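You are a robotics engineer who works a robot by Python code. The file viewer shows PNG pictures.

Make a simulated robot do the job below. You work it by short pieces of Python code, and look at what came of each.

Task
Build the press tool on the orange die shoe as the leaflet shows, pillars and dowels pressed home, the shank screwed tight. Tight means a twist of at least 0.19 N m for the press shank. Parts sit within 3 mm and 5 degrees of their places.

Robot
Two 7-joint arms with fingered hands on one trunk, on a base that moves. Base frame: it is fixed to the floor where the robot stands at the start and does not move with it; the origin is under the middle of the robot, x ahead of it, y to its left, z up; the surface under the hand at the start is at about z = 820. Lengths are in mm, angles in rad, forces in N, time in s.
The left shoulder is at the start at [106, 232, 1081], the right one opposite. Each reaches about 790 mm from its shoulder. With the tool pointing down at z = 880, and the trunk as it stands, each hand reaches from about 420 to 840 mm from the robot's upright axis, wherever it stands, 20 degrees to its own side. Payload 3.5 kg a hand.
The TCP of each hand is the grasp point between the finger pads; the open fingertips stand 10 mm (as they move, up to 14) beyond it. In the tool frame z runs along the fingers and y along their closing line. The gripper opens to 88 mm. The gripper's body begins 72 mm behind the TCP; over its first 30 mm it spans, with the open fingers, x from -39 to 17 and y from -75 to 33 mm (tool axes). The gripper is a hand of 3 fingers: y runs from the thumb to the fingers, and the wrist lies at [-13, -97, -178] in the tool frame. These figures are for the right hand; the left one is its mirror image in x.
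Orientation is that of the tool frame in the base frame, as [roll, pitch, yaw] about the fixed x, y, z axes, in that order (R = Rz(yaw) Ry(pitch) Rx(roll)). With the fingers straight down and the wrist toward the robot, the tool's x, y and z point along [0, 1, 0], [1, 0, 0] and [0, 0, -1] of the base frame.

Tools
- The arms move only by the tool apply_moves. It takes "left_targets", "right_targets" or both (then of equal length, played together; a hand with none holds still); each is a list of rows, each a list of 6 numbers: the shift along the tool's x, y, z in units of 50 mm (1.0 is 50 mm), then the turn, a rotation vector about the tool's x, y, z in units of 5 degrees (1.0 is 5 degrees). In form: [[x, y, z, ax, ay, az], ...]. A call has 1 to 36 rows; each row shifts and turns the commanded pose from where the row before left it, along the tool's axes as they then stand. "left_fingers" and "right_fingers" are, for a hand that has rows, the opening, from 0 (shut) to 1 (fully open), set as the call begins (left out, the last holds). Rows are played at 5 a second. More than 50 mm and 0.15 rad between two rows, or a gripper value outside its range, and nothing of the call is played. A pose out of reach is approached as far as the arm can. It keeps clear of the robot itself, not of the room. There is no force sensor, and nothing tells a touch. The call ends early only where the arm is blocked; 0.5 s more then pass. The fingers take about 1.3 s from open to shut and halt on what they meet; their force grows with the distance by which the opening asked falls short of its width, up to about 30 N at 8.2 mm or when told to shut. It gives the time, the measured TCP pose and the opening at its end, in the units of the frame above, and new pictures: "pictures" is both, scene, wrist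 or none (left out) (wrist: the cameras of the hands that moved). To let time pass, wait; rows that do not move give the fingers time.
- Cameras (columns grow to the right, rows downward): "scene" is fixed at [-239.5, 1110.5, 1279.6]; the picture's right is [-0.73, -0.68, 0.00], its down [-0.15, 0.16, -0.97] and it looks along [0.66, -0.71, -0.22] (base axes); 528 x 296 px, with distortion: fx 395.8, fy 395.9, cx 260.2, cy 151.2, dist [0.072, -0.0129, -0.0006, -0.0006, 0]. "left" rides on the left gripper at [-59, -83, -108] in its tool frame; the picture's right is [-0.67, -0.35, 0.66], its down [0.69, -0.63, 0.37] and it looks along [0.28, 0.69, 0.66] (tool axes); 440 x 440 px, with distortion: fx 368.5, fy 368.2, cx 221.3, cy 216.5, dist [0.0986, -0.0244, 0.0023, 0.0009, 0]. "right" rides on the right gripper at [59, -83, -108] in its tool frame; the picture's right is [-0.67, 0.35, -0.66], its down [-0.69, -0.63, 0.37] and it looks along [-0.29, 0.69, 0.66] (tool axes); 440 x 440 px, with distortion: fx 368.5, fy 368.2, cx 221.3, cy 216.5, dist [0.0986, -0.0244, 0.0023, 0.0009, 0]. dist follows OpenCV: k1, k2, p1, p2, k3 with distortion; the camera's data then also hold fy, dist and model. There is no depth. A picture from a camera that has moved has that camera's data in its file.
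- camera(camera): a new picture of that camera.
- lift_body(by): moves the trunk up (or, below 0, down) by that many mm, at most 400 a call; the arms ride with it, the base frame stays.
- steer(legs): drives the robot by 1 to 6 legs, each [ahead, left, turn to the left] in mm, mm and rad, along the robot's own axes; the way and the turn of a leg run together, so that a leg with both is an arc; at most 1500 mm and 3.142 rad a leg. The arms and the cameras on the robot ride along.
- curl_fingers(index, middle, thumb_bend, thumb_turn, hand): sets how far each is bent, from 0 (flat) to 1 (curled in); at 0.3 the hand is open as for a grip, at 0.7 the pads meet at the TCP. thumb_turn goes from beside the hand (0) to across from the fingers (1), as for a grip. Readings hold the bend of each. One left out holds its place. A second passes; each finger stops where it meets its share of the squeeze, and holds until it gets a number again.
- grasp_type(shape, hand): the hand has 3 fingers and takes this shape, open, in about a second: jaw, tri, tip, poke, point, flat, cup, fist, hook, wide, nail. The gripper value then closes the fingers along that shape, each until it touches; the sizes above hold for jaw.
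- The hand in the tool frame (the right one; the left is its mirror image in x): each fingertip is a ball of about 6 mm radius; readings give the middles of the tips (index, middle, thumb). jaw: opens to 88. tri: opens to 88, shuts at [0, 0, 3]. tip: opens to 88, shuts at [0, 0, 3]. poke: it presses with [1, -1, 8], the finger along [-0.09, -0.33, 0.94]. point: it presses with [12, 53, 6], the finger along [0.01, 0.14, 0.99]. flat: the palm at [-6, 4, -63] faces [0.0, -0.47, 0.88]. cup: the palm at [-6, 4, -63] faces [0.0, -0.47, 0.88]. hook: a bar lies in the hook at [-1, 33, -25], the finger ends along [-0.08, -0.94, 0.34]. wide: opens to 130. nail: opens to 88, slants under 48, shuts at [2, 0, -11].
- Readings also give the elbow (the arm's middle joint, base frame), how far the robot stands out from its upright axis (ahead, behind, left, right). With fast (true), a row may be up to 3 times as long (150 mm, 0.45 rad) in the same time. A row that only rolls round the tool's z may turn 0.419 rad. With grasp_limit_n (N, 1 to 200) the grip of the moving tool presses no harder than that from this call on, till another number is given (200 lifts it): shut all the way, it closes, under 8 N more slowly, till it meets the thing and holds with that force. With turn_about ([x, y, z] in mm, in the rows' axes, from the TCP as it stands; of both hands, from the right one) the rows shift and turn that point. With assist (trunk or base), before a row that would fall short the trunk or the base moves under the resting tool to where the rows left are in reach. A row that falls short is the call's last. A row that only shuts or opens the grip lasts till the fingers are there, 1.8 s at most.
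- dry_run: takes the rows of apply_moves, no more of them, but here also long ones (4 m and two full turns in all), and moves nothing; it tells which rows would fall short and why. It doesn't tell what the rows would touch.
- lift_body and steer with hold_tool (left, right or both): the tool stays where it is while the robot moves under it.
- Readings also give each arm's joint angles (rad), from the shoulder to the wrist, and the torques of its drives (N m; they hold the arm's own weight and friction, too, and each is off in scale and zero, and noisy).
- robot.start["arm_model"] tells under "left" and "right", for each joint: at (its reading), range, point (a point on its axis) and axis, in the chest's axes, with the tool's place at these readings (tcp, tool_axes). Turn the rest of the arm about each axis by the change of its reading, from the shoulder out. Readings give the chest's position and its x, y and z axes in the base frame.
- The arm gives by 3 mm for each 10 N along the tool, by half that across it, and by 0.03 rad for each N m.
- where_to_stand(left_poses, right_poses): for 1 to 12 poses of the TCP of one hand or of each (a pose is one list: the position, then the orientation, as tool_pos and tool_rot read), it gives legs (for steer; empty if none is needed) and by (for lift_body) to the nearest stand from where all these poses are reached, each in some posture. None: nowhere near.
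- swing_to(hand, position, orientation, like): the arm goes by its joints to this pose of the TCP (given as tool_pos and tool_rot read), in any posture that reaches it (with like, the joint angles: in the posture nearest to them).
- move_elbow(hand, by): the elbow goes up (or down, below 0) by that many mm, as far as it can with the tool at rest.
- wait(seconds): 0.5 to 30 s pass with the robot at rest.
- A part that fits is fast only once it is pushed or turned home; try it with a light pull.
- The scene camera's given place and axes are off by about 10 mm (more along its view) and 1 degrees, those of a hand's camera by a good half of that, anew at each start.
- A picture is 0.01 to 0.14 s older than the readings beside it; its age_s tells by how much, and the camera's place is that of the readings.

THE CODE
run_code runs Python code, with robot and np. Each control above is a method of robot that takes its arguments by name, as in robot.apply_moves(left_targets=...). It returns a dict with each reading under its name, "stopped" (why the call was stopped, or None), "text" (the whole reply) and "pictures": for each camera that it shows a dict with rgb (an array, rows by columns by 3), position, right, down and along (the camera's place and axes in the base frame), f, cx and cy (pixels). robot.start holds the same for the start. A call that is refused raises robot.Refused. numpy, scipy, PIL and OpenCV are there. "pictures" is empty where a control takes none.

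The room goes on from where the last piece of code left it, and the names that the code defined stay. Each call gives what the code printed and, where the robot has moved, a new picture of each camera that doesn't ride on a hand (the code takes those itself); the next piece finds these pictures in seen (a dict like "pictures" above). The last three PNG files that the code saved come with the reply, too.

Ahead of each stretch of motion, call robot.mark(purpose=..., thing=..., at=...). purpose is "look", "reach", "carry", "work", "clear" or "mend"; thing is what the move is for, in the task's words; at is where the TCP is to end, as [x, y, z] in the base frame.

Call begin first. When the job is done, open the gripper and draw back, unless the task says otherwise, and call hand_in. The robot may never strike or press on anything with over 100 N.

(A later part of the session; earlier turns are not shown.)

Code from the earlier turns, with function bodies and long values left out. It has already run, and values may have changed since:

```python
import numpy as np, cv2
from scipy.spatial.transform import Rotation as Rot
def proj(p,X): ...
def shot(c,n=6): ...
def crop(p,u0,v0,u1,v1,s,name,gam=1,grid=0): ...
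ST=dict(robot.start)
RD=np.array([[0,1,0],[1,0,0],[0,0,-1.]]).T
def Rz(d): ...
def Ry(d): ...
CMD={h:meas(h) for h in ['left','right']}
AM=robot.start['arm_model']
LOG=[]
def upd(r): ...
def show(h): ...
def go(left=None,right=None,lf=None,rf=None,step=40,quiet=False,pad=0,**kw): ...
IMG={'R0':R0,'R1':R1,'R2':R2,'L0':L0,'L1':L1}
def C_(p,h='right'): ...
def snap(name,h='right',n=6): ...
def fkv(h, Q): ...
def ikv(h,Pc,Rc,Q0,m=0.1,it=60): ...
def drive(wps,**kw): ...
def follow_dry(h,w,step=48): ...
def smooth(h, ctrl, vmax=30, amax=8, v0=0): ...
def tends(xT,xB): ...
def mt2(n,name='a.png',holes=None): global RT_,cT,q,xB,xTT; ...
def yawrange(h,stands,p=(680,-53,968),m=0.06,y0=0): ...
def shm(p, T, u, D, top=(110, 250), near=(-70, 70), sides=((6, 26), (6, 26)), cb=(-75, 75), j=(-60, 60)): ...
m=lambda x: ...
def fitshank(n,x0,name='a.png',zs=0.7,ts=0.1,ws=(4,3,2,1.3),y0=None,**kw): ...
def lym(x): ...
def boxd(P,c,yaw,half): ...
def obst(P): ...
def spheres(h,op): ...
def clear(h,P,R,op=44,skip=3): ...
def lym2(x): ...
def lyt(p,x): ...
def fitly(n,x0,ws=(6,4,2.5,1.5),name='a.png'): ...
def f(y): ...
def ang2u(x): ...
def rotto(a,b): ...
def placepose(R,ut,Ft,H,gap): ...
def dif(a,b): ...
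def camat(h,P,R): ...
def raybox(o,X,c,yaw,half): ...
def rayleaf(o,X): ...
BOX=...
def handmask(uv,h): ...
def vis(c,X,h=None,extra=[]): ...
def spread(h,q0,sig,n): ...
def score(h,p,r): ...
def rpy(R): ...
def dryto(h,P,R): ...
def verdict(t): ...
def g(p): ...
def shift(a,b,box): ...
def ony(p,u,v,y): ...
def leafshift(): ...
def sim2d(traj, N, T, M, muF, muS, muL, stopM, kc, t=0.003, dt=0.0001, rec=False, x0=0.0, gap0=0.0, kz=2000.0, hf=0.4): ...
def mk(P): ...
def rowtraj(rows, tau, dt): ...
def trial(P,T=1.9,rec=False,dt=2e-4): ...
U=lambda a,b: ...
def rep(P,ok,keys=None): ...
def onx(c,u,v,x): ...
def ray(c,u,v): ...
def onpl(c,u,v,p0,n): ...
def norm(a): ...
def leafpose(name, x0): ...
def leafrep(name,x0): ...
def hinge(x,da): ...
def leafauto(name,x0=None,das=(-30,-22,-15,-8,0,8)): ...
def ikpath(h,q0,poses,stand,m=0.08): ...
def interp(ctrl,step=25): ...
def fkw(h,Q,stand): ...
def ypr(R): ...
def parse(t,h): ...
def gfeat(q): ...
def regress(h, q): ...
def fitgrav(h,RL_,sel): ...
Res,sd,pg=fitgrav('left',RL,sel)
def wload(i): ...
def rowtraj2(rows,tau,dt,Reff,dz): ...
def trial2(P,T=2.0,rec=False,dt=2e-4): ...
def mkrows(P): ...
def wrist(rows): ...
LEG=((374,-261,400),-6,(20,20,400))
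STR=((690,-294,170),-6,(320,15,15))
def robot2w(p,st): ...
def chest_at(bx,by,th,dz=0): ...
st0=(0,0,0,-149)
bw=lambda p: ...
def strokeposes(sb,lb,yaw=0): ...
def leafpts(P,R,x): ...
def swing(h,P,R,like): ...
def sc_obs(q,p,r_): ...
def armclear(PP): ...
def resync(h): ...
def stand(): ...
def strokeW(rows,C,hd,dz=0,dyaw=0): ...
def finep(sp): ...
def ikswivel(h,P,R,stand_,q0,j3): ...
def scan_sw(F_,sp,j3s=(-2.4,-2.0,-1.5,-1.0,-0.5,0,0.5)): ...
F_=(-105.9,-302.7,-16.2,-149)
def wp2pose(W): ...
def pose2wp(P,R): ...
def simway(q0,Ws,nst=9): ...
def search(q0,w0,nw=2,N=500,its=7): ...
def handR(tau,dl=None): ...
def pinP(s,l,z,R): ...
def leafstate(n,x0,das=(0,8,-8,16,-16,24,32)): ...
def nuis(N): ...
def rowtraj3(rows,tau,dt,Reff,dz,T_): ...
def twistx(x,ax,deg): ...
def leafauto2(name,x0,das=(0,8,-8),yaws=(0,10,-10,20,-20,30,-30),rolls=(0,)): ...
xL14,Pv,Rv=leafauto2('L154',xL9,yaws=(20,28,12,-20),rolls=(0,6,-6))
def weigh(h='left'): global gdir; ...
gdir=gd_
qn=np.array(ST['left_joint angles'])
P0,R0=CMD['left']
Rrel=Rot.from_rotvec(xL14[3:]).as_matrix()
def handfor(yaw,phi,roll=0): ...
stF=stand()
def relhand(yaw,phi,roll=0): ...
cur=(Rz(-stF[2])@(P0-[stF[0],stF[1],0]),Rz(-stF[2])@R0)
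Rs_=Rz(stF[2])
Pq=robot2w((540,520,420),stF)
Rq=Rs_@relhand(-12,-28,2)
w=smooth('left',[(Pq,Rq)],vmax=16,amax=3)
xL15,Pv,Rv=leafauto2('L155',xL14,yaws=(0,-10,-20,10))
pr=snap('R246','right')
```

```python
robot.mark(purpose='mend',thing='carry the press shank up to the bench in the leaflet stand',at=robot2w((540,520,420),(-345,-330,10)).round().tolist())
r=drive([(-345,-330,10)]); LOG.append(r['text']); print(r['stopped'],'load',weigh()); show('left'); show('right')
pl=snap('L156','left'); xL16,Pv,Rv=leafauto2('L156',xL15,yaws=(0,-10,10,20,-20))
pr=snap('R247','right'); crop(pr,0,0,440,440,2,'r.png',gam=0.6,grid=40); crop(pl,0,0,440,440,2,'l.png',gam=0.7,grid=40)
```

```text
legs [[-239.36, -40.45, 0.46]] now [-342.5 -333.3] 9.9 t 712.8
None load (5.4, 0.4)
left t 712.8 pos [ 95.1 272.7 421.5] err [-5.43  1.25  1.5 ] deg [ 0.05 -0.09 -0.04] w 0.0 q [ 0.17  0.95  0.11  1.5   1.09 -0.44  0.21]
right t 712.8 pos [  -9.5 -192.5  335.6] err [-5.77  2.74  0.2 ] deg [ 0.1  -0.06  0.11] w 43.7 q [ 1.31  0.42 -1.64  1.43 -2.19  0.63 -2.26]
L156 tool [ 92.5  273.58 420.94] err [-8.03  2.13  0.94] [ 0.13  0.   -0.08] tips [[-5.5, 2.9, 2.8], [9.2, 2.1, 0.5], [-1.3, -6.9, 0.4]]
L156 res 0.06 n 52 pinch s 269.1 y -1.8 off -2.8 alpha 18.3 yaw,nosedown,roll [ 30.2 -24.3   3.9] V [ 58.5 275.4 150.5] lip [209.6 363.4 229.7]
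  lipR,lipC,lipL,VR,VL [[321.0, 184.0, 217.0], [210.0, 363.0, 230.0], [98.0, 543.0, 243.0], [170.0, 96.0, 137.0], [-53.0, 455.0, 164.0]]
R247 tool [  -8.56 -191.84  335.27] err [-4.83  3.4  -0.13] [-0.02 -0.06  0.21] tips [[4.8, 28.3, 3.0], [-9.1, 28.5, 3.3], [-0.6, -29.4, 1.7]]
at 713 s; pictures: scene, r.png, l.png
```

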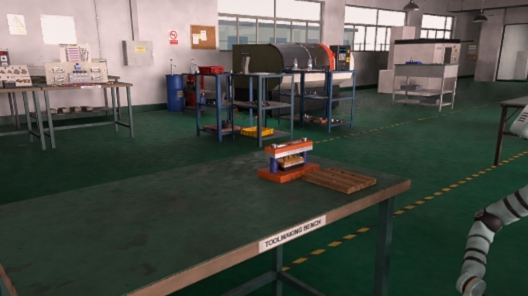

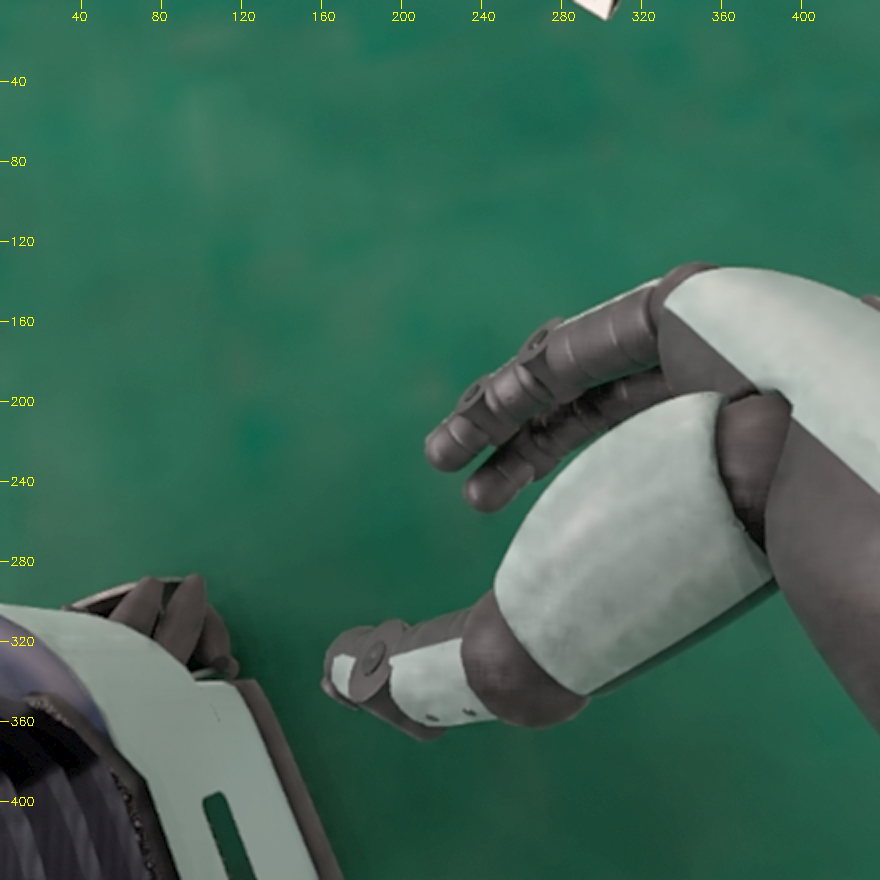

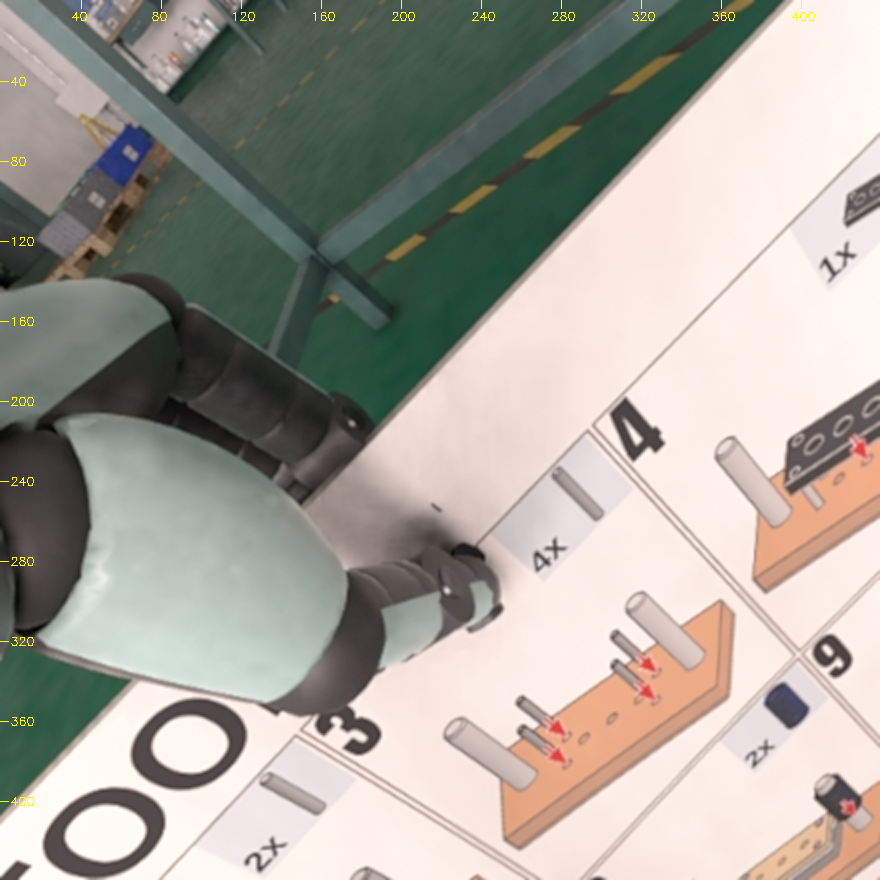

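```python
stF=stand(); Rs_=Rz(stF[2]); F2=(stF[0],stF[1],stF[2],-149); print(ypr(Rs_.T@CMD['left'][1]).round(1))
def hr(yaw,tau,roll): return Rot.from_euler('ZYX',[yaw,tau,roll],degrees=True).as_matrix()@RD
wL=smooth('left',[(robot2w(p,stF),Rs_@hr(y,-12,-7)) for p,y in (((555,505,600),6),((535,485,800),2),((480,465,1000),-4))],vmax=26,amax=4)
o=ikpath('left',np.array(ST['left_joint angles']),[(a,b) for a,b,c in wL],F2,m=0.02); Q=np.array([a[0] for a in o]); print(len(wL),Q[::5].round(2),Q[-1].round(2),np.abs(np.diff(Q,axis=0)).max(0).round(2))
print(min(boxd(leafpts(a,b,xL16),*BOX[-1]).min() for a,b,c in wL),follow_dry('left',wL)[1][:60])
Rend=Rs_@Rz(10)@RD; Rm=Rot.from_rotvec(0.5*Rot.from_matrix(Rend@CMD['right'][1].T).as_rotvec()).as_matrix()@CMD['right'][1]
wR=smooth('right',[(robot2w((500,-150,540),stF),Rm),(robot2w((540,-290,880),stF),Rend)],vmax=32,amax=6); print(len(wR),follow_dry('right',wR))
o=ikpath('right',np.array(ST['right_joint angles']),[(a,b) for a,b,c in wR],F2,m=0.02); print(np.array([a[0] for a in o])[::4].round(2),o[-1][0].round(2))
```

```text
[  9.5 -11.9  -5.3]
29 [[ 0.21  0.97  0.08  1.45  1.13 -0.43  0.19]
 [ 0.12  1.09  0.2   1.65  1.18 -0.59  0.36]
 [-0.08  1.31  0.5   1.84  1.43 -0.76  0.5 ]
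 [-0.26  1.4   0.95  1.93  1.75 -1.05  0.56]
 [-0.3   1.49  1.35  1.87  2.08 -1.43  0.65]
 [-0.32  1.63  1.67  1.71  2.36 -1.82  0.78]] [-0.32  1.67  1.74  1.66  2.42 -1.91  0.83] [0.05 0.05 0.09 0.05 0.07 0.09 0.04]
91.36910995620894 every row is in reach
left fingertips at the last pose, as n
27 (27, 'every row is in reach\nright fingertips at the last pose, as now bent (base frame): [[257.0, -510.0, 877.0], [262.0, -524.0, 877.0], [206.0, -535.0, 878.0]]')
[[ 1.33  0.42 -1.64  1.39 -2.14  0.63 -2.3 ]
 [ 1.4   0.67 -1.62  1.65 -2.27  0.7  -2.19]
 [ 1.52  1.01 -1.6   1.93 -2.33  0.78 -2.17]
 [ 1.67  1.31 -1.57  2.14 -2.31  0.88 -2.21]
 [ 1.85  1.6  -1.51  2.28 -2.17  0.99 -2.37]
 [ 2.07  1.82 -1.39  2.29 -1.98  1.22 -2.63]
 [ 2.26  1.88 -1.26  2.2  -1.93  1.51 -2.85]] [ 2.29  1.88 -1.23  2.18 -1.94  1.57 -2.89]
at 713 s; pictures: scene
```

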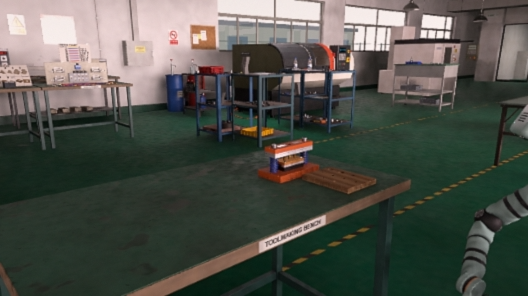

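```python
Rend=Rs_@Rz(-5)@RD; Rm=Rot.from_rotvec(0.5*Rot.from_matrix(Rend@CMD['right'][1].T).as_rotvec()).as_matrix()@CMD['right'][1]
wR=smooth('right',[(robot2w((500,-150,540),stF),Rm),(robot2w((540,-290,880),stF),Rend)],vmax=30,amax=6)
robot.mark(purpose='mend',thing='carry the press shank up to the bench in the leaflet stand',at=wL[-1][0].round().tolist())
r=go(left=wL,right=wR); print('load',weigh())
pl=snap('L157','left'); xL17,Pv,Rv=leafauto2('L157',xL16,yaws=(0,-10,10,20,-20))
```

```text
Traceback (most recent call last):
  File "code6", line 49, in go
    if not quiet: show(h)
                  ~~~~^^^
  File "code6", line 38, in show
    e=err(h); print(h,'t',ST['t'],'pos',meas(h)[0],'err',e[0],'deg',e[1],'w',ST[h+'_gripper_width'],'q',np.array(ST[h+'_joint angles']))
  File "code6", line 36, in err
    P_,R_=meas(h); return P_-CMD[h][0], np.degrees(Rot.from_matrix(R_@CMD[h][1].T).as_rotvec())
          ~~~~^^^
  File "code4", line 11, in meas
    def meas(h): return np.array(ST[h+'_tool_pos'],float),Rm(ST[h+'_tool_rot'])
                                                          ~~^^^^^^^^^^^^^^^^^^^
TypeError: 'numpy.ndarray' object is not callable
at 720 s; pictures: scene
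```

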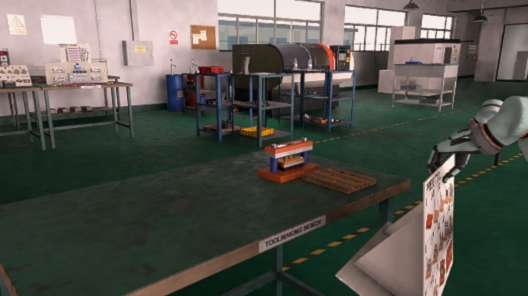

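```python
def Rm(a): return Rot.from_euler('xyz',a).as_matrix()
CMD['right']=(wR[-1][0],wR[-1][1]); show('left'); show('right')
def weigh(h='left'):
    global gdir
    q=np.array(ST[h+'_joint angles']); gdir=np.array(ST['chest axes'])@np.array([0,0,-1.]); res_=np.array(ST[h+'_joint torques'])-((regress(h,q)@pg[:21])*(1+pg[21:28])+pg[28:35]); a=-gfeat(q)[0]
    return round(float((a/sd**2)@res_/((a/sd**2)@a)),1),round(float(1/np.sqrt((a/sd**2)@a)),1)
print('load',weigh())
pl=snap('L157','left'); xL17,Pv,Rv=leafauto2('L157',xL16,yaws=(0,-10,10,20,-20))
ps=shot('scene',10); crop(ps,310,130,480,296,6,'s.png',gam=0.8,grid=20)
```

```text
left t 719.6 pos [  43.8  207.9 1001.4] err [-7.03  0.91  1.4 ] deg [-0.14 -0.05  0.04] w 0.0 q [-0.32  1.66  1.77  1.68  2.44 -1.95  0.87]
right t 719.6 pos [ 231.8 -526.   880.6] err [-7.37  0.6   0.6 ] deg [0.1  0.22 0.26] w 43.7 q [ 2.19  1.85 -1.06  2.24 -2.12  1.8  -2.68]
load (6.3, 0.5)
L157 tool [  43.35  206.19 1002.12] err [-7.48 -0.8   2.12] [-0.02  0.1  -0.04] tips [[-5.5, 2.9, 2.8], [9.2, 3.0, 2.6], [-1.7, -5.9, 1.5]]
L157 res 0.05 n 55 pinch s 270.2 y -2.7 off -2.1 alpha 18.1 yaw,nosedown,roll [  8.4 -24.5   5.7] V [ 11.8 228.8 731.2] lip [184.7 254.3 810.7]
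  lipR,lipC,lipL,VR,VL [[224.0, 47.0, 792.0], [185.0, 254.0, 811.0], [145.0, 462.0, 830.0], [51.0, 21.0, 712.0], [-28.0, 436.0, 750.0]]
at 720 s; pictures: s.png
```

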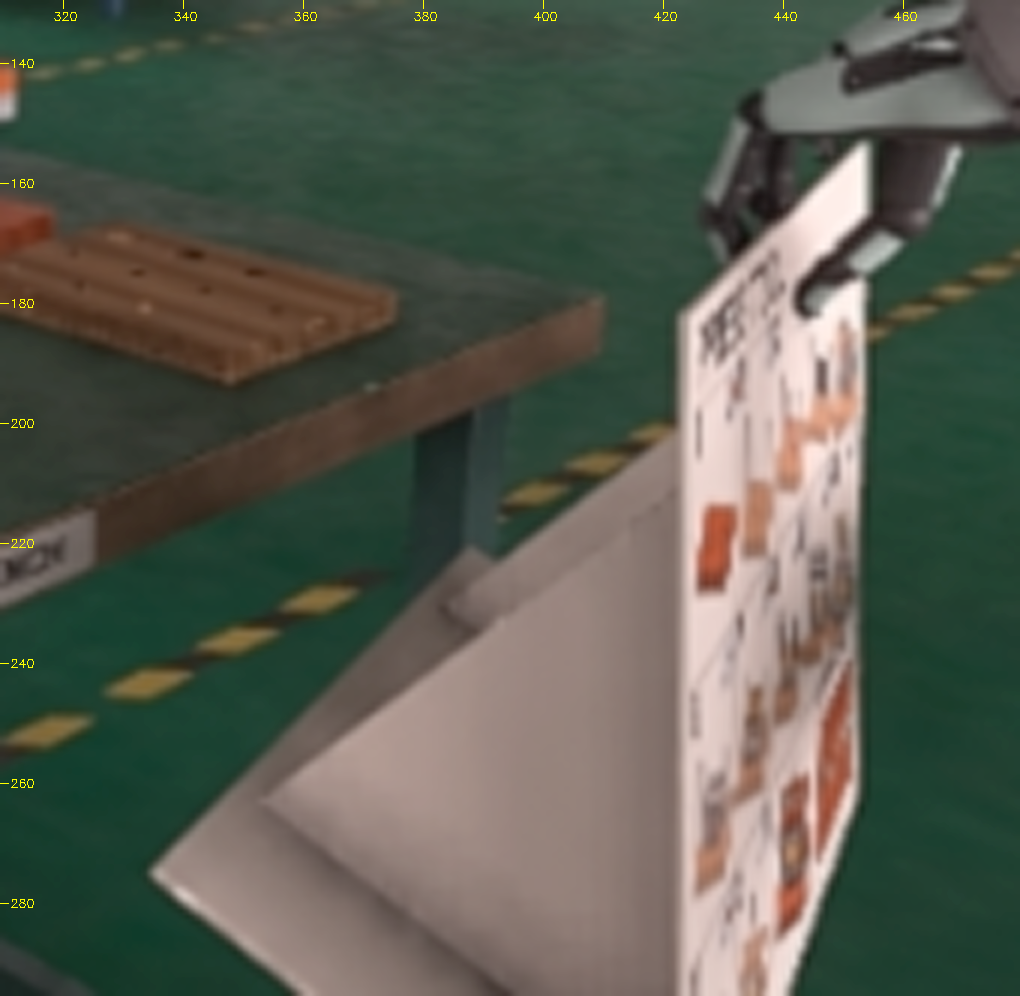

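```python
robot.mark(purpose='mend',thing='carry the press shank up to the bench in the leaflet stand',at=[44,208,1150])
r=upd(robot.lift_body(by=149)); LOG.append(r['text']); print(r['stopped'],ST['trunk travel left (down, up)'],ST['chest position'],ST['chest axes'])
for h in CMD: CMD[h]=(CMD[h][0]+[0,0,149],CMD[h][1]); show(h)
print('load',weigh()); pl=snap('L158','left'); xL18,Pv,Rv=leafauto2('L158',xL17,yaws=(0,-10,10,20,-20))
qn=np.array(ST['left_joint angles']); stF=stand(); print(stF)
cur=(Rz(-stF[2])@(CMD['left'][0]-[stF[0],stF[1],0]),Rz(-stF[2])@CMD['left'][1])
for yw in (-25,-45):
    ps_=interp([cur,((616,317,1150),hr(yw,-12,-7)),((616,317,1055),hr(yw,14,0)),((616+80*np.cos(np.radians(yw)),317+80*np.sin(np.radians(yw)),1055),hr(yw,36,0))],30); o=ikpath('left',qn,ps_,(0,0,0,0),m=0.02)
    for (p,r_),a in list(zip(ps_,o))[::4]+[(ps_[-1],o[-1])]: print('  ',np.round(p),ypr(r_).round(),a[0].round(2),round(a[1],1),a[2][3].round())
```

```text
None [-149.0, 306.0] [-294.9, -322.7, 1062.9] [[0.9533, 0.1666, -0.2519], [-0.1724, 0.985, -0.0012], [0.2479, 0.0446, 0.9678]]
left t 722.0 pos [  44.1  208.7 1149.5] err [-6.73  1.71  0.5 ] deg [ 0.05 -0.26 -0.17] w 0.0 q [-0.1   1.76  1.    1.61  2.29 -1.59  0.65]
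right t 722.0 pos [ 233.8 -523.5 1026. ] err [-5.37  3.1  -3.  ] deg [-0.06  0.09  0.08] w 43.7 q [ 1.64  1.57 -0.97  2.03 -2.27  1.67 -2.66]
load (5.3, 0.4)
L158 tool [  45.67  207.84 1148.84] err [-5.16  0.84 -0.16] [ 0.09 -0.14 -0.17] tips [[-4.5, 2.1, 2.7], [10.0, 3.0, 1.8], [0.0, -5.9, 1.2]]
L158 res 0.05 n 57 pinch s 270.3 y -3.2 off -2.2 alpha 18.2 yaw,nosedown,roll [  4.1 -24.2   5.9] V [ 14.5 233.8 878. ] lip [189.2 246.3 956.8]
  lipR,lipC,lipL,VR,VL [[213.0, 37.0, 937.0], [189.0, 246.0, 957.0], [165.0, 456.0, 977.0], [38.0, 24.0, 858.0], [-9.0, 444.0, 898.0]]
(-342.2, -333.2, np.float64(9.797578296737077), -1.0)
   [ 499.  444. 1149.] [ -7. -12.  -7.] [-0.12  1.89  0.87  1.55  2.33 -1.4   0.53] 0.0 [ 123.  524. 1161.]
   [ 577.  359. 1150.] [-19. -12.  -7.] [-0.38  2.29  0.82  1.31  2.71 -1.09  0.11] 0.0 [ 186.  462. 1232.]
   [ 616.  317. 1118.] [-25.  -3.  -5.] [-0.65  2.53  0.97  1.05  2.84 -1.23  0.03] 0.0 [ 250.  411. 1234.]
   [ 616.  317. 1055.] [-25.  14.   0.] [-1.12  2.55  1.67  1.04  2.37 -1.63  0.39] 23.3 [ 282.  420. 1175.]
   [ 674.  290. 1055.] [-25.  32.  -0.] [-1.13  2.55  1.67  1.    2.35 -1.77  0.54] 140.5 [ 282.  421. 1173.]
   [ 689.  283. 1055.] [-25.  36.   0.] [-1.13  2.55  1.67  1.    2.35 -1.8   0.58] 168.7 [ 283.  421. 1173.]
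   [ 494.  449. 1149.] [ -9. -12.  -7.] [-0.12  1.88  0.88  1.54  2.35 -1.42  0.49] 0.0 [ 121.  525. 1157.]
   [ 555.  383. 1150.] [-27. -12.  -7.] [-0.42  2.22  0.88  1.26  2.84 -1.24 -0.06] 0.0 [ 178.  476. 1219.]
   [ 616.  317. 1150.] [-45. -12.  -7.] [-1.06  2.55  1.73  0.77  2.84 -1.61 -0.17] 4.5 [ 279.  417. 1187.]
   [ 616.  317. 1087.] [-45.   5.  -2.] [-1.11  2.55  1.71  0.92  2.61 -1.65 -0.05] 21.4 [ 281.  420. 1178.]
   [ 639.  294. 1055.] [-45.  23.   0.] [-0.96  2.55  1.37  1.04  2.58 -1.59  0.05] 86.7 [ 275.  415. 1195.]
   [ 673.  260. 1055.] [-45.  36.   0.] [-0.95  2.55  1.37  1.08  2.5  -1.68  0.22] 167.6 [ 275.  414. 1197.]
at 722 s; pictures: scene
```

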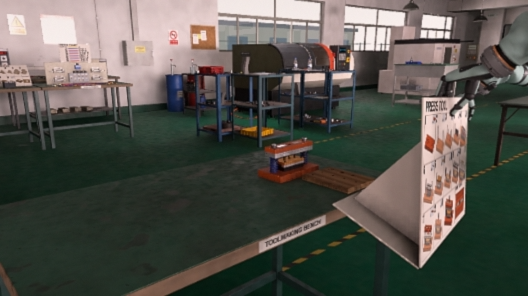

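```python
def swivel(h,q,stand_,dz):
    q=np.array(q,float); P,R,PP=fkw(h,q,stand_); zt=PP[0,3,2]+dz; cp_,cR_=chest_at(*stand_)
    for k in range(200):
        Pq,Rq,PPq,A=fkv(h,q[None]); J_=np.concatenate([np.cross(A[0],Pq[0]-PPq[0])/300,A[0]],1).T; n_=np.linalg.svd(J_)[2][-1]
        z0=fkw(h,q,stand_)[2][0,3,2]; z1=fkw(h,q+0.01*n_,stand_)[2][0,3,2]
        if abs(z0-zt)<1.5: break
        q=q+0.03*n_*np.sign((z1-z0)*(zt-z0)); q=ikv(h,(P-cp_)@cR_,cR_.T@R,q[None],0.02,it=3)[0][0]
    return q
js=np.linspace(1.2,2.3,23); print([(round(j,2),round(float(abs(a[0]@a[2])),3)) for j,a in zip(js,fkv('left',np.array([[0,j,0,1,0,0,0] for j in js]))[3])][8:16])
for dz in (0,-40,-80,-120):
    q1=swivel('left',qn,(0,0,0,0),dz) if dz else qn; print(dz,q1.round(2))
    for yw in (-30,-45):
        ps_=interp([cur,((616,317,1150),hr(yw,-12,-7)),((616,317,1055),hr(yw,14,0)),((616+60*np.cos(np.radians(yw)),317+60*np.sin(np.radians(yw)),1057),hr(yw,30,0))],30); o=ikpath('left',q1,ps_,(0,0,0,0),m=0.02); Q=np.array([a[0] for a in o])
        print('    ',yw,Q[8].round(2),Q[-1].round(2),round(max(a[1] for a in o),1),np.abs(np.diff(Q,axis=0)).max().round(2),o[-1][2][3].round())
```

```text
[(np.float64(1.6), 0.964), (np.float64(1.65), 0.976), (np.float64(1.7), 0.985), (np.float64(1.75), 0.993), (np.float64(1.8), 0.997), (np.float64(1.85), 1.0), (np.float64(1.9), 1.0), (np.float64(1.95), 0.997)]
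0 [-0.1   1.76  1.    1.61  2.28 -1.59  0.65]
     -30 [-0.77  2.53  1.16  0.98  2.83 -1.33 -0.02] [-0.97  2.55  1.39  1.02  2.48 -1.64  0.38] 135.0 0.31 [ 276.  415. 1194.]
     -45 [-1.06  2.55  1.73  0.77  2.84 -1.61 -0.17] [-0.95  2.55  1.37  1.06  2.53 -1.64  0.15] 132.5 0.34 [ 275.  414. 1197.]
-40 [ 0.5   1.61  0.61  1.64  2.24 -1.86  0.81]
     -30 [ 1.58  1.19 -0.5   1.23  2.18 -1.91  0.53] [ 2.07  0.82 -1.54  0.55  2.56 -2.03  0.34] 23.4 0.47 [ 375.  315. 1179.]
     -45 [ 1.62  1.14 -0.4   1.03  2.36 -1.98  0.25] [ 2.05  0.79 -1.45  0.55  2.56 -2.1   0.16] 16.2 0.58 [ 378.  309. 1176.]
-80 [ 0.84  1.39  0.55  1.66  2.24 -2.28  1.03]
     -30 [ 1.5   0.96 -0.08  1.22  2.04 -2.28  0.7 ] [ 2.06  0.82 -1.5   0.55  2.53 -2.04  0.35] 23.4 0.85 [ 375.  315. 1177.]
     -45 [ 1.58  0.93  0.03  1.03  2.19 -2.33  0.45] [ 2.    0.78 -1.24  0.55  2.42 -2.19  0.22] 16.2 0.8 [ 381.  309. 1166.]
-120 [ 1.06  1.19  0.6   1.67  2.45 -2.84  1.41]
     -30 [ 1.53  0.69  0.31  1.23  2.02 -2.84  0.97] [ 1.87  0.38  0.69  0.55  0.74 -2.67  0.41] 23.8 0.69 [ 400.  245. 1122.]
     -45 [ 1.63  0.71  0.43  1.03  2.14 -2.84  0.75] [ 1.82  0.59 -0.18  0.55  1.77 -2.69  0.47] 16.7 0.3 [ 396.  283. 1124.]
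at 722 s; pictures: none, as the robot has not moved
```

```python
robot.mark(purpose='mend',thing='carry the press shank over the bench in the leaflet stand',at=[540,535,1150])
r=upd(robot.move_elbow(hand='left',by=-48)); LOG.append(r['text']); show('left')
r=drive([(55,70,0)]); LOG.append(r['text']); print(r['stopped'],'load',weigh()); show('left'); show('right')
pl=snap('L159','left'); xL19,Pv,Rv=leafauto2('L159',xL18,yaws=(0,-10,10,20,-20))
```

```text
left t 723.3 pos [  44.4  208.2 1149.8] err [-6.43  1.21  0.8 ] deg [-0.07 -0.16 -0.07] w 0.0 q [ 0.53  1.59  0.59  1.65  2.23 -1.89  0.82]
legs [[430.71, 368.26, -0.17]] now [52.5 68. ] -0.5 t 727.0
None load (5.3, 0.4)
left t 727.0 pos [ 534.3  524.2 1149.8] err [-1.59 -4.9   0.8 ] deg [-0.1  -0.08 -0.19] w 0.0 q [ 0.53  1.59  0.59  1.65  2.23 -1.88  0.82]
right t 727.0 pos [ 586.7 -228.7 1028.1] err [-3.15 -2.34 -0.9 ] deg [-0.12 -0.08 -0.03] w 43.7 q [ 1.6   1.56 -0.94  2.03 -2.28  1.67 -2.65]
L159 tool [ 533.35  524.28 1149.68] err [-2.54 -4.82  0.68] [-0.06 -0.   -0.24] tips [[-4.5, 2.1, 2.7], [10.0, 3.0, 1.8], [0.3, -5.7, 1.1]]
L159 res 0.05 n 57 pinch s 270.4 y -3.4 off -2.5 alpha 17.6 yaw,nosedown,roll [ -6.7 -24.7   6.3] V [509.6 557.3 878.7] lip [682.9 536.9 958.9]
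  lipR,lipC,lipL,VR,VL [[668.0, 327.0, 938.0], [683.0, 537.0, 959.0], [698.0, 747.0, 980.0], [495.0, 347.0, 858.0], [525.0, 768.0, 900.0]]
at 727 s; pictures: scene
```

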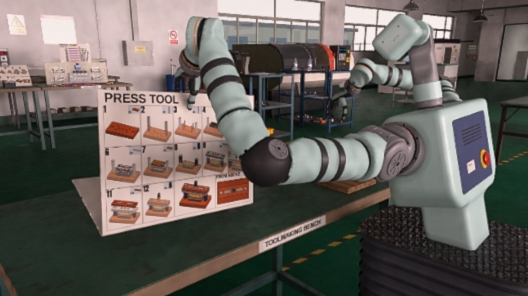

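```python
resync_off={h:np.array(ST[h+'_tool_pos'])-CMD[h][0] for h in CMD}; print(resync_off)
OFL=np.array([-2.,-4.8,0.8]); OFRt=np.array([-3.,-2.3,-0.5])
stF=stand(); stF=(stF[0],stF[1],stF[2],0); YL=-6; eL=Rz(YL)@[1,0,0]; lL=Rz(YL)@[0,1,0]; V0=np.array([396,410,821.])
pinL=np.array([136.5,-3.3,233.4])
def leafcmd(phi,al=15,dz=0,dyaw=2,roll=0):
    Rl_=Rz(YL)@Ry(phi); piv=np.array([0,0,0.]) if phi<=0 else np.array([192.,0,0]); Pp=V0+Rz(YL)@piv+Rl_@(pinL-piv)+[0,0,dz]; Rh_=hr(YL+dyaw,phi+30-al,roll); return Pp-Rh_@[1.5,0,3.]-OFL,Rh_
ctrl=[leafcmd(-24,18,32,2,-7),leafcmd(-22,17,2,2,-2),leafcmd(-14,16,-1),leafcmd(-6,15,-1)]
wL=smooth('left',ctrl,vmax=16,amax=4); print(len(wL),follow_dry('left',wL)[1][:50])
o=ikpath('left',np.array(ST['left_joint angles']),[(a,b) for a,b,c in wL]+[leafcmd(p,al) for p,al in ((0,15),(8,18),(16,20),(24,20),(30,20),(36,20))],stF,m=0.02)
for a in o[len(wL)-1:]: print(a[0].round(2),round(a[1],1),a[2][3].round())
h='right'; q0=np.array(ST['right_joint angles']); cp,cR=chest_at(*stF); rg=np.array(AM[h]['range'])
tg=np.array([(600,290,835),(680,240,835),(720,150,835),(690,85,835),(540,300,838),(640,360,835),(760,280,835),(560,170,835)],float)
def rayleaf(o,X): return np.zeros(len(X),bool)
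LB=((480,400,950),-6,(95,215,135))
def sc_obs(q,p,r_):
    c=camat(h,p,r_); d=np.linalg.norm(c['position']-tg[0]); S_=spheres(h,44); W_=p+S_[:,:3]@r_.T
    cl=min((boxd(W_,*b)-S_[:,3]).min() for b in (((560,400,950),-6,(170,215,160)),((680,-53,885),-3.8,(60,112,65)),BOX[-1]))
    if cl<45: return -9
    return (vis(c,tg,h)*[3,2,1,1,2,1,1,1]).sum()/12-d/2500-0.08*np.linalg.norm(q-q0)+0.0005*min(c['position'][0],720)
Q,P,R=spread(h,q0,0.7,30000); k=(P[:,2]>930)&(P[:,0]>500); res=[]
for q,p,r_ in zip(Q[k],P[k],R[k]):
    c=camat(h,p,r_); v=tg[1]-c['position']
    if v@c['along']/np.linalg.norm(v)>0.85: res.append((sc_obs(q,p,r_),q,p,r_))
res.sort(key=lambda a:-a[0]); print(len(res)); outs=[]
for a in res[:3]:
    sb,qb,B=a[0]-1,a[1],a
    for it in range(8):
        Q,P,R=spread(h,qb,0.25*0.75**it,150)
        for q,p,r_ in zip(Q,P,R):
            if (np.minimum(q-rg[:,0],rg[:,1]-q)<0.25).any() or q[3]<0.7: continue
            s=sc_obs(q,p,r_)
            if s>sb: sb,qb,B=s,q,(s,q,p,r_)
    c=camat(h,B[2],B[3]); outs.append(B); w=smooth('right',[(B[2],B[3])],vmax=32,amax=8)
    print(round(sb,2),qb.round(2),B[2].round(),ypr(B[3]).round(),'cam',c['position'].round(),vis(c,tg,h).astype(int),len(w),follow_dry('right',w)[1][:100],min(clear('right',a_,b_,44,0) for a_,b_,c_ in w))
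```

```text
{'left': array([-1.59, -4.9 ,  0.8 ]), 'right': array([-3.15, -2.34, -0.9 ])}
22 every row is in reach
left fingertips at the last 
[ 0.16  2.17  0.42  1.92  2.37 -1.41  0.95] 0.0 [ 191.  552. 1229.]
[-0.06  2.36  0.45  1.75  2.53 -1.32  0.78] 0.0 [ 220.  515. 1262.]
[-0.26  2.52  0.53  1.5   2.73 -1.38  0.65] 0.0 [ 259.  477. 1274.]
[-0.76  2.55  1.16  1.17  2.65 -1.78  0.83] 0.0 [ 318.  475. 1223.]
[-0.96  2.55  1.42  1.03  2.6  -1.95  0.91] 51.9 [ 332.  480. 1196.]
[-1.13  2.55  1.66  0.99  2.54 -2.09  1.  ] 88.7 [ 339.  486. 1173.]
[-0.97  2.55  1.31  1.04  2.69 -1.94  0.9 ] 118.7 [ 333.  481. 1192.]
507
1.01 [ 1.55  1.02 -0.91  1.84 -1.74  1.4  -2.41] [531.  35. 994.] [21. 23. 41.] cam [ 510.   -7. 1144.] [1 1 1 1 1 1 1 1] 12 every row is in reach
right fingertips at the last pose, as now bent (base frame): [[550.0, 47.0, 98 (69, 'tool', 1)
1.03 [ 1.53  0.87 -0.75  1.6  -1.9   1.59 -2.16] [ 593.   45. 1027.] [ 5. 35. 49.] cam [ 590.   -4. 1176.] [1 1 1 1 1 1 1 1] 13 every row is in reach
right fingertips at the last pose, as now bent (base frame): [[613.0, 49.0, 10 (57, 'tool', 4)
1.04 [ 1.66  0.71 -0.78  1.4  -2.16  1.76 -1.71] [ 646.   74. 1035.] [-28.  47.  41.] cam [ 656.   33. 1187.] [1 1 1 1 1 1 1 1] 15 every row is in reach
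right fingertips at the last pose, as now bent (base frame): [[662.0, 67.0, 10 (40, 'leaflet', 0)
at 727 s; pictures: scene
```

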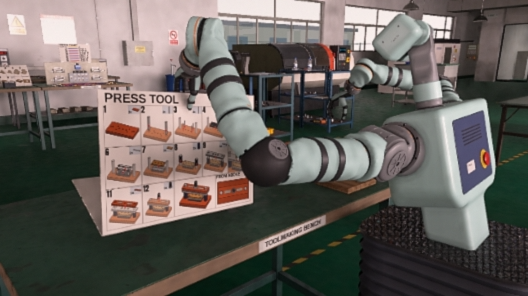

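```python
qn=np.array(ST['left_joint angles']); tip=[leafcmd(p,al) for p,al in ((0,15),(4,17),(8,18),(12,19),(16,20),(20,20),(24,20),(30,20),(36,20))]
for dz in (-20,-35,-50,-70):
    q1=swivel('left',qn,stF,dz); o=ikpath('left',q1,[(a,b) for a,b,c in wL]+tip,stF,m=0.02); print(dz,q1.round(2))
    for a in [o[len(wL)-1]]+o[len(wL)::2]: print('    ',a[0].round(2),round(a[1],1),a[2][3].round())
```

```text
-20 [ 0.68  1.5   0.55  1.66  2.22 -2.05  0.91]
     [ 0.25  2.24  0.27  1.93  2.41 -1.32  0.89] 0.0 [ 184.  542. 1245.]
     [-0.02  2.4   0.38  1.76  2.56 -1.27  0.74] 0.0 [ 217.  507. 1270.]
     [-0.24  2.55  0.48  1.5   2.76 -1.36  0.63] 0.0 [ 258.  472. 1278.]
     [-0.76  2.55  1.16  1.17  2.65 -1.78  0.83] 0.0 [ 318.  475. 1223.]
     [-0.96  2.55  1.42  1.03  2.6  -1.95  0.91] 51.9 [ 332.  480. 1196.]
     [-0.97  2.55  1.31  1.04  2.69 -1.94  0.9 ] 118.7 [ 333.  481. 1192.]
-35 [ 0.8   1.41  0.55  1.67  2.22 -2.22  1.  ]
     [ 1.18  1.63 -0.29  2.    2.33 -2.04  1.37] 0.0 [ 255.  586. 1122.]
     [ 1.33  1.5  -0.46  1.86  2.37 -2.2   1.42] 0.0 [ 294.  570. 1112.]
     [ 1.5   1.37 -0.61  1.65  2.43 -2.35  1.44] 0.0 [ 334.  545. 1115.]
     [ 1.64  1.23 -0.74  1.39  2.48 -2.48  1.44] 0.0 [ 369.  513. 1122.]
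     [ 1.78  1.06 -0.88  1.03  2.55 -2.63  1.39] 0.0 [ 405.  465. 1134.]
     [ 2.03  0.86 -1.56  0.55  2.76 -2.4   0.98] 30.1 [ 429.  394. 1168.]
-50 [ 0.92  1.3   0.56  1.67  2.27 -2.46  1.14]
     [ 1.11  1.5  -0.13  1.99  2.38 -2.26  1.5 ] 0.0 [ 277.  581. 1092.]
     [ 1.27  1.43 -0.33  1.86  2.41 -2.34  1.51] 0.0 [ 306.  566. 1093.]
     [ 1.45  1.32 -0.51  1.65  2.46 -2.46  1.52] 0.0 [ 341.  541. 1101.]
     [ 1.6   1.2  -0.66  1.39  2.51 -2.58  1.51] 0.0 [ 374.  510. 1112.]
     [ 1.75  1.04 -0.8   1.02  2.56 -2.72  1.46] 0.0 [ 408.  462. 1127.]
     [ 2.02  0.86 -1.55  0.55  2.75 -2.4   0.98] 30.1 [ 430.  394. 1168.]
-70 [ 1.04  1.17  0.6   1.68  2.44 -2.84  1.41]
     [ 1.09  1.34  0.01  1.99  2.52 -2.59  1.73] 0.0 [ 305.  568. 1058.]
     [ 1.2   1.3  -0.17  1.85  2.53 -2.63  1.72] 0.0 [ 326.  555. 1063.]
     [ 1.38  1.23 -0.36  1.64  2.56 -2.7   1.7 ] 0.0 [ 355.  532. 1080.]
     [ 1.54  1.14 -0.52  1.39  2.59 -2.79  1.67] 0.0 [ 383.  503. 1096.]
     [ 1.72  1.01 -0.71  1.02  2.61 -2.84  1.56] 0.0 [ 411.  459. 1120.]
     [ 2.02  0.86 -1.55  0.55  2.75 -2.4   0.98] 30.1 [ 430.  394. 1168.]
at 727 s; pictures: none, as the robot has not moved
```

```python
robot.mark(purpose='mend',thing='tip the press shank out of the leaflet stand onto the bench',at=(wL[-1][0]+OFL).round().tolist())
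r=upd(robot.move_elbow(hand='left',by=-42)); LOG.append(r['text']); show('left')
o=ikpath('left',np.array(ST['left_joint angles']),[(a,b) for a,b,c in wL],stF,m=0.02); print(o[-1][0].round(2))
if o[-1][0][0]>0.8:
    B=outs[1]; wR=smooth('right',[(B[2]-OFRt,B[3])],vmax=22,amax=6)
    r=go(left=wL,right=wR); print('load',weigh())
    pl=snap('L160','left'); xL20,Pv,Rv=leafauto2('L160',xL19,yaws=(0,-10,10,20,-20))
    pr=snap('R248','right'); crop(pr,0,0,440,440,2,'r.png',gam=0.7,grid=40)
```

```text
left t 728.0 pos [ 531.9  524.7 1151.1] err [-3.99 -4.4   2.1 ] deg [-0.11 -0.2  -0.17] w 0.0 q [ 0.84  1.38  0.55  1.67  2.24 -2.29  1.04]
[ 1.15  1.6  -0.24  2.    2.34 -2.1   1.4 ]
left t 733.5 pos [ 507.   392.7 1071.2] err [-1.76 -5.65  2.65] deg [-0.07 -0.2  -0.11] w 0.0 q [ 1.06  1.63 -0.15  2.03  2.35 -2.07  1.39]
right t 733.5 pos [ 592.1   43.  1027.7] err [-4.12 -3.92  0.19] deg [-0.16 -0.09 -0.09] w 43.7 q [ 1.51  0.86 -0.73  1.65 -1.93  1.59 -2.12]
["left joints allow a turn about the tool's z of: [1.047, -1.047]", "right joints allow a turn about the tool's z of: [1.571, -0.873]"]
load (-0.1, 0.7)
L160 tool [ 504.56  393.51 1069.92] err [-4.2  -4.84  1.37] [ 0.02 -0.01 -0.18] tips [[-4.5, 2.1, 2.7], [10.0, 3.0, 1.8], [-0.2, -5.9, 1.5]]
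L160 res 0.03 n 64 pinch s 270.8 y -2.7 off -2.5 alpha 15.4 yaw,nosedown,roll [-3.6 -5.7  0.1] V [390.7 405.2 820.7] lip [581.4 393.2 839.7]
  lipR,lipC,lipL,VR,VL [[568.0, 182.0, 839.0], [581.0, 393.0, 840.0], [595.0, 605.0, 840.0], [377.0, 194.0, 820.0], [404.0, 617.0, 821.0]]
R248 tool [ 592.02   43.54 1027.08] err [-4.2  -3.39 -0.43] [-0.22 -0.04  0.11] tips [[4.8, 28.3, 3.0], [-9.1, 28.5, 3.3], [-0.6, -29.4, 1.7]]
at 734 s; pictures: scene, r.png
```

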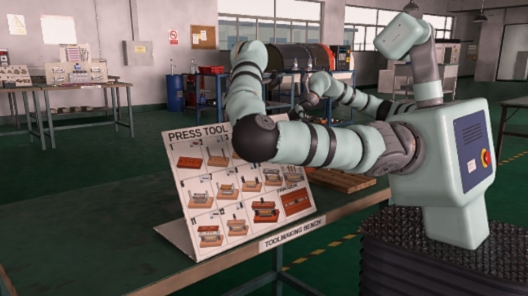

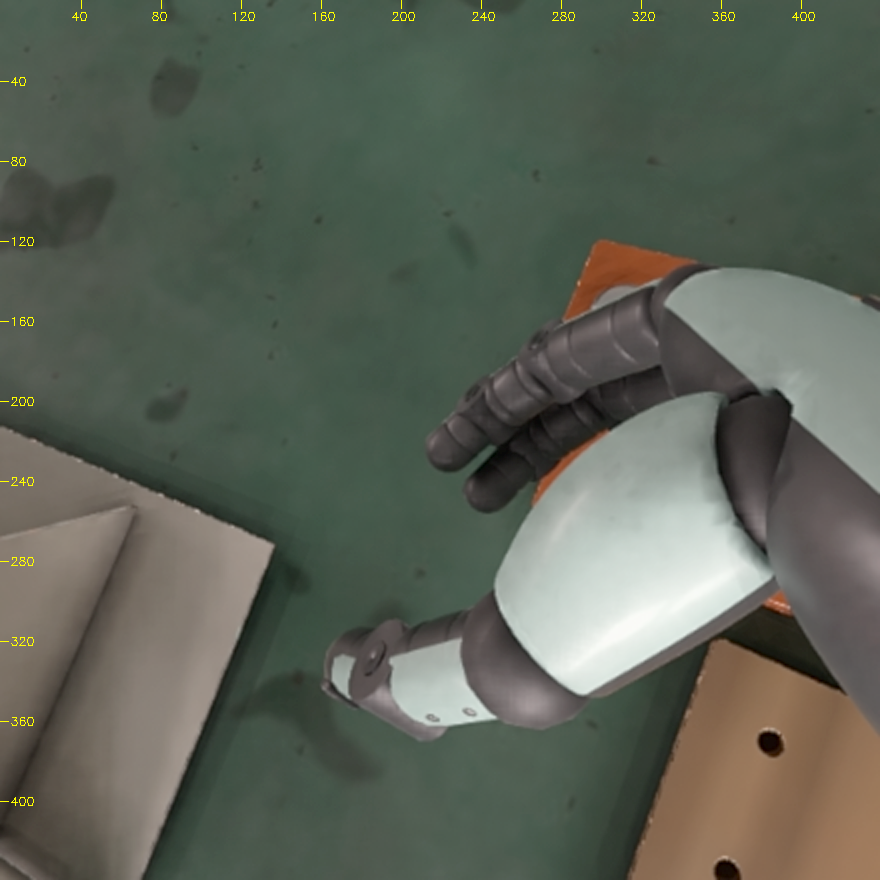

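```python
OFL=np.array([-3.,-5.2,2.0]); YL=-3.6; V0=np.array([390.7,405.2,821.]); pinL=np.array([137.,-2.7,233.5])
r=go(left=smooth('left',[leafcmd(0,16,-1,0),leafcmd(4,17,-1,0)],vmax=8,amax=3)); print('load',weigh())
pl=snap('L161','left'); xL21,Pv,Rv=leafauto2('L161',xL20,yaws=(0,-10,10))
pr=snap('R249','right'); crop(pr,0,0,440,440,2,'r.png',gam=0.7,grid=40)
```

```text
left t 735.5 pos [ 544.9  392.1 1057.9] err [-2.53 -4.42  0.26] deg [-0.01 -0.12 -0.63] w 0.0 q [ 1.33  1.48 -0.45  1.83  2.41 -2.26  1.44]
["left joints allow a turn about the tool's z of: [0.873, -1.571]"]
load (3.2, 0.7)
L161 tool [ 543.39  391.88 1059.01] err [-4.04 -4.64  1.37] [-0.08 -0.04 -0.44] tips [[-5.0, 1.0, 3.6], [8.0, 3.6, 2.0], [0.9, -6.3, 1.8]]
L161 res 0.04 n 64 pinch s 270.9 y -2.7 off -2.8 alpha 13.0 yaw,nosedown,roll [-5.7 -0.   0.1] V [405.8 410.  822.3] lip [596.9 390.9 822.4]
  lipR,lipC,lipL,VR,VL [[576.0, 180.0, 822.0], [597.0, 391.0, 822.0], [618.0, 602.0, 823.0], [385.0, 199.0, 822.0], [427.0, 621.0, 823.0]]
R249 tool [ 592.32   43.71 1027.17] err [-3.89 -3.22 -0.34] [-0.23 -0.04  0.11] tips [[4.8, 28.3, 3.0], [-9.1, 28.5, 3.3], [-0.6, -29.4, 1.7]]
at 736 s; pictures: scene, r.png
```

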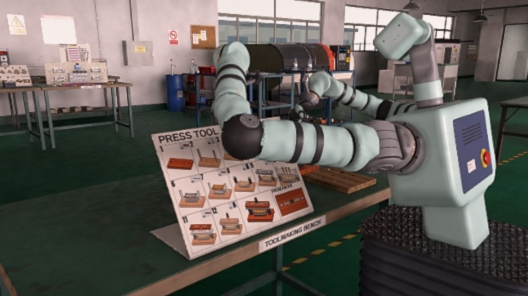

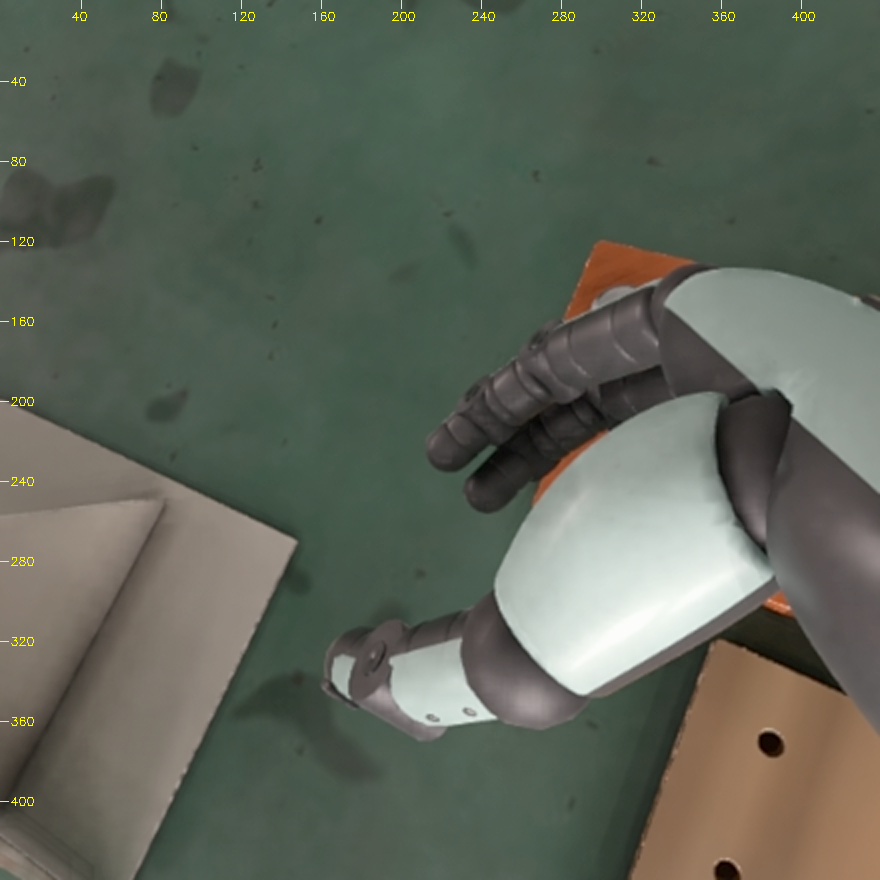

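```python
YL=-5.7; V0=np.array([405.8,410.,821.])
r=go(left=smooth('left',[leafcmd(0,8,-4,2),leafcmd(4.5,4,-3.5,2)],vmax=10,amax=4)); print('load',weigh())
pl=snap('L162','left'); xL22,Pv,Rv=leafauto2('L162',xL21,das=(-9,0,-16),yaws=(0,-10,10))
pr=snap('R250','right'); crop(pr,0,0,440,440,2,'r.png',gam=0.7,grid=40)
```

```text
left t 737.6 pos [ 562.3  390.4 1057. ] err [-2.38 -5.08  1.82] deg [-0.07 -0.27 -0.13] w 0.0 q [ 1.62  1.39 -0.81  1.57  2.63 -2.46  1.5 ]
["left joints allow a turn about the tool's z of: [0.524, -1.222]"]
load (1.5, 0.8)
L162 tool [ 558.67  391.18 1056.76] err [-6.01 -4.29  1.58] [ 0.07 -0.11 -0.18] tips [[-5.3, 0.3, 2.3], [7.8, 1.5, 1.3], [-0.5, -8.6, 2.2]]
L162 res 0.06 n 64 pinch s 270.4 y -2.6 off -3.7 alpha -0.5 yaw,nosedown,roll [-7.4 -0.   0.3] V [420.5 414.3 821.3] lip [610.9 389.6 821.3]
  lipR,lipC,lipL,VR,VL [[584.0, 179.0, 820.0], [611.0, 390.0, 821.0], [638.0, 600.0, 822.0], [393.0, 204.0, 820.0], [448.0, 625.0, 822.0]]
R250 tool [ 591.92   43.36 1027.59] err [-4.29 -3.56  0.08] [-0.21 -0.08  0.11] tips [[4.8, 28.3, 3.0], [-9.1, 28.5, 3.3], [-0.6, -29.4, 1.7]]
at 738 s; pictures: scene, r.png
```

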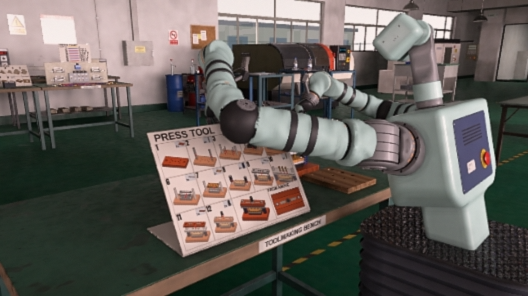

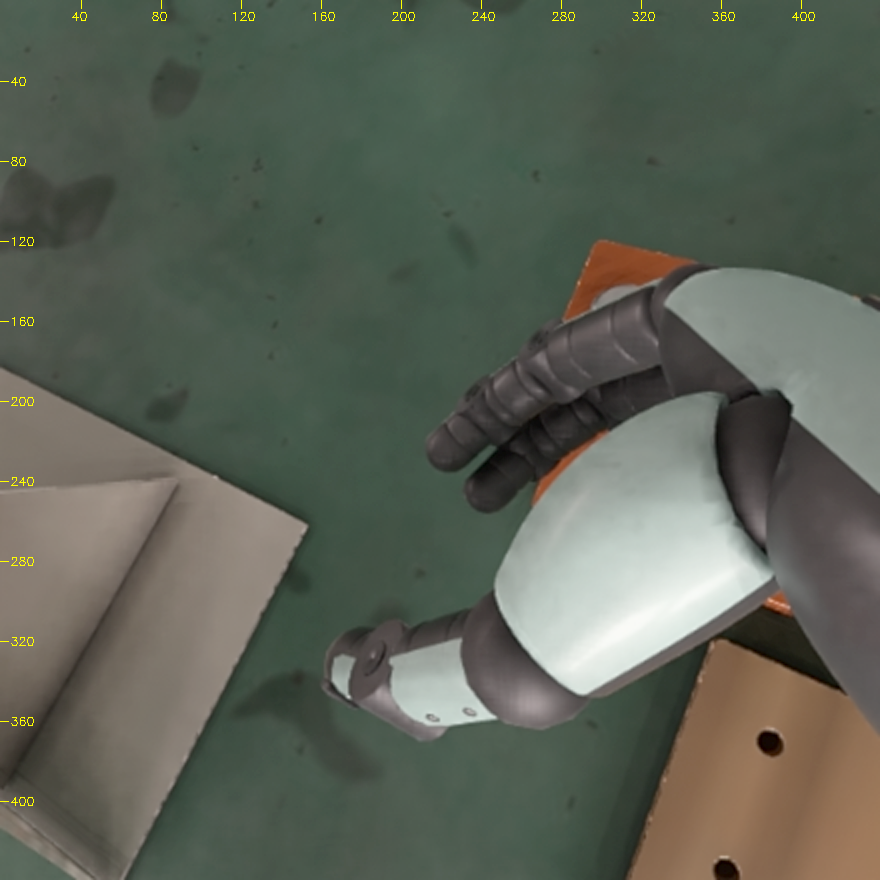

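```python
YL=-7.4; V0=np.array([420.5,414.3,821.]); pinL=np.array([137.,-2.7,233.2])
r=go(left=smooth('left',[leafcmd(0,0,-6.5,3),leafcmd(5,4,-7.5,3)],vmax=7,amax=4)); print('load',weigh())
pl=snap('L163','left'); xL23,Pv,Rv=leafauto2('L163',xL22,das=(0,6,-6),yaws=(0,-10,10))
pr=snap('R251','right'); crop(pr,0,0,440,440,2,'r.png',gam=0.7,grid=40)
```

```text
left t 739.3 pos [ 576.8  390.1 1055.9] err [-4.   -4.82  4.72] deg [-0.33 -0.52 -0.23] w 1.3 q [ 1.65  1.34 -0.85  1.48  2.6  -2.44  1.43]
["left joints allow a turn about the tool's z of: [0.524, -1.222]"]
load (-5.9, 0.8)
L163 tool [ 575.58  389.29 1056.35] err [-5.22 -5.63  5.17] [-0.21 -0.4  -0.38] tips [[-4.1, -1.3, 1.8], [9.2, 1.7, 1.1], [-0.5, -8.6, 2.2]]
L163 res 0.06 n 64 pinch s 269.5 y -2.9 off -4.3 alpha -0.7 yaw,nosedown,roll [-9.2 -0.   0.2] V [438.2 416.5 821.9] lip [627.8 385.8 822.1]
  lipR,lipC,lipL,VR,VL [[594.0, 177.0, 821.0], [628.0, 386.0, 822.0], [662.0, 595.0, 823.0], [404.0, 207.0, 821.0], [472.0, 626.0, 823.0]]
R251 tool [ 591.21   43.47 1028.61] err [-5.01 -3.45  1.1 ] [-0.05 -0.1   0.06] tips [[4.8, 28.3, 3.0], [-9.1, 28.5, 3.3], [-0.6, -29.4, 1.7]]
at 739 s; pictures: scene, r.png
```

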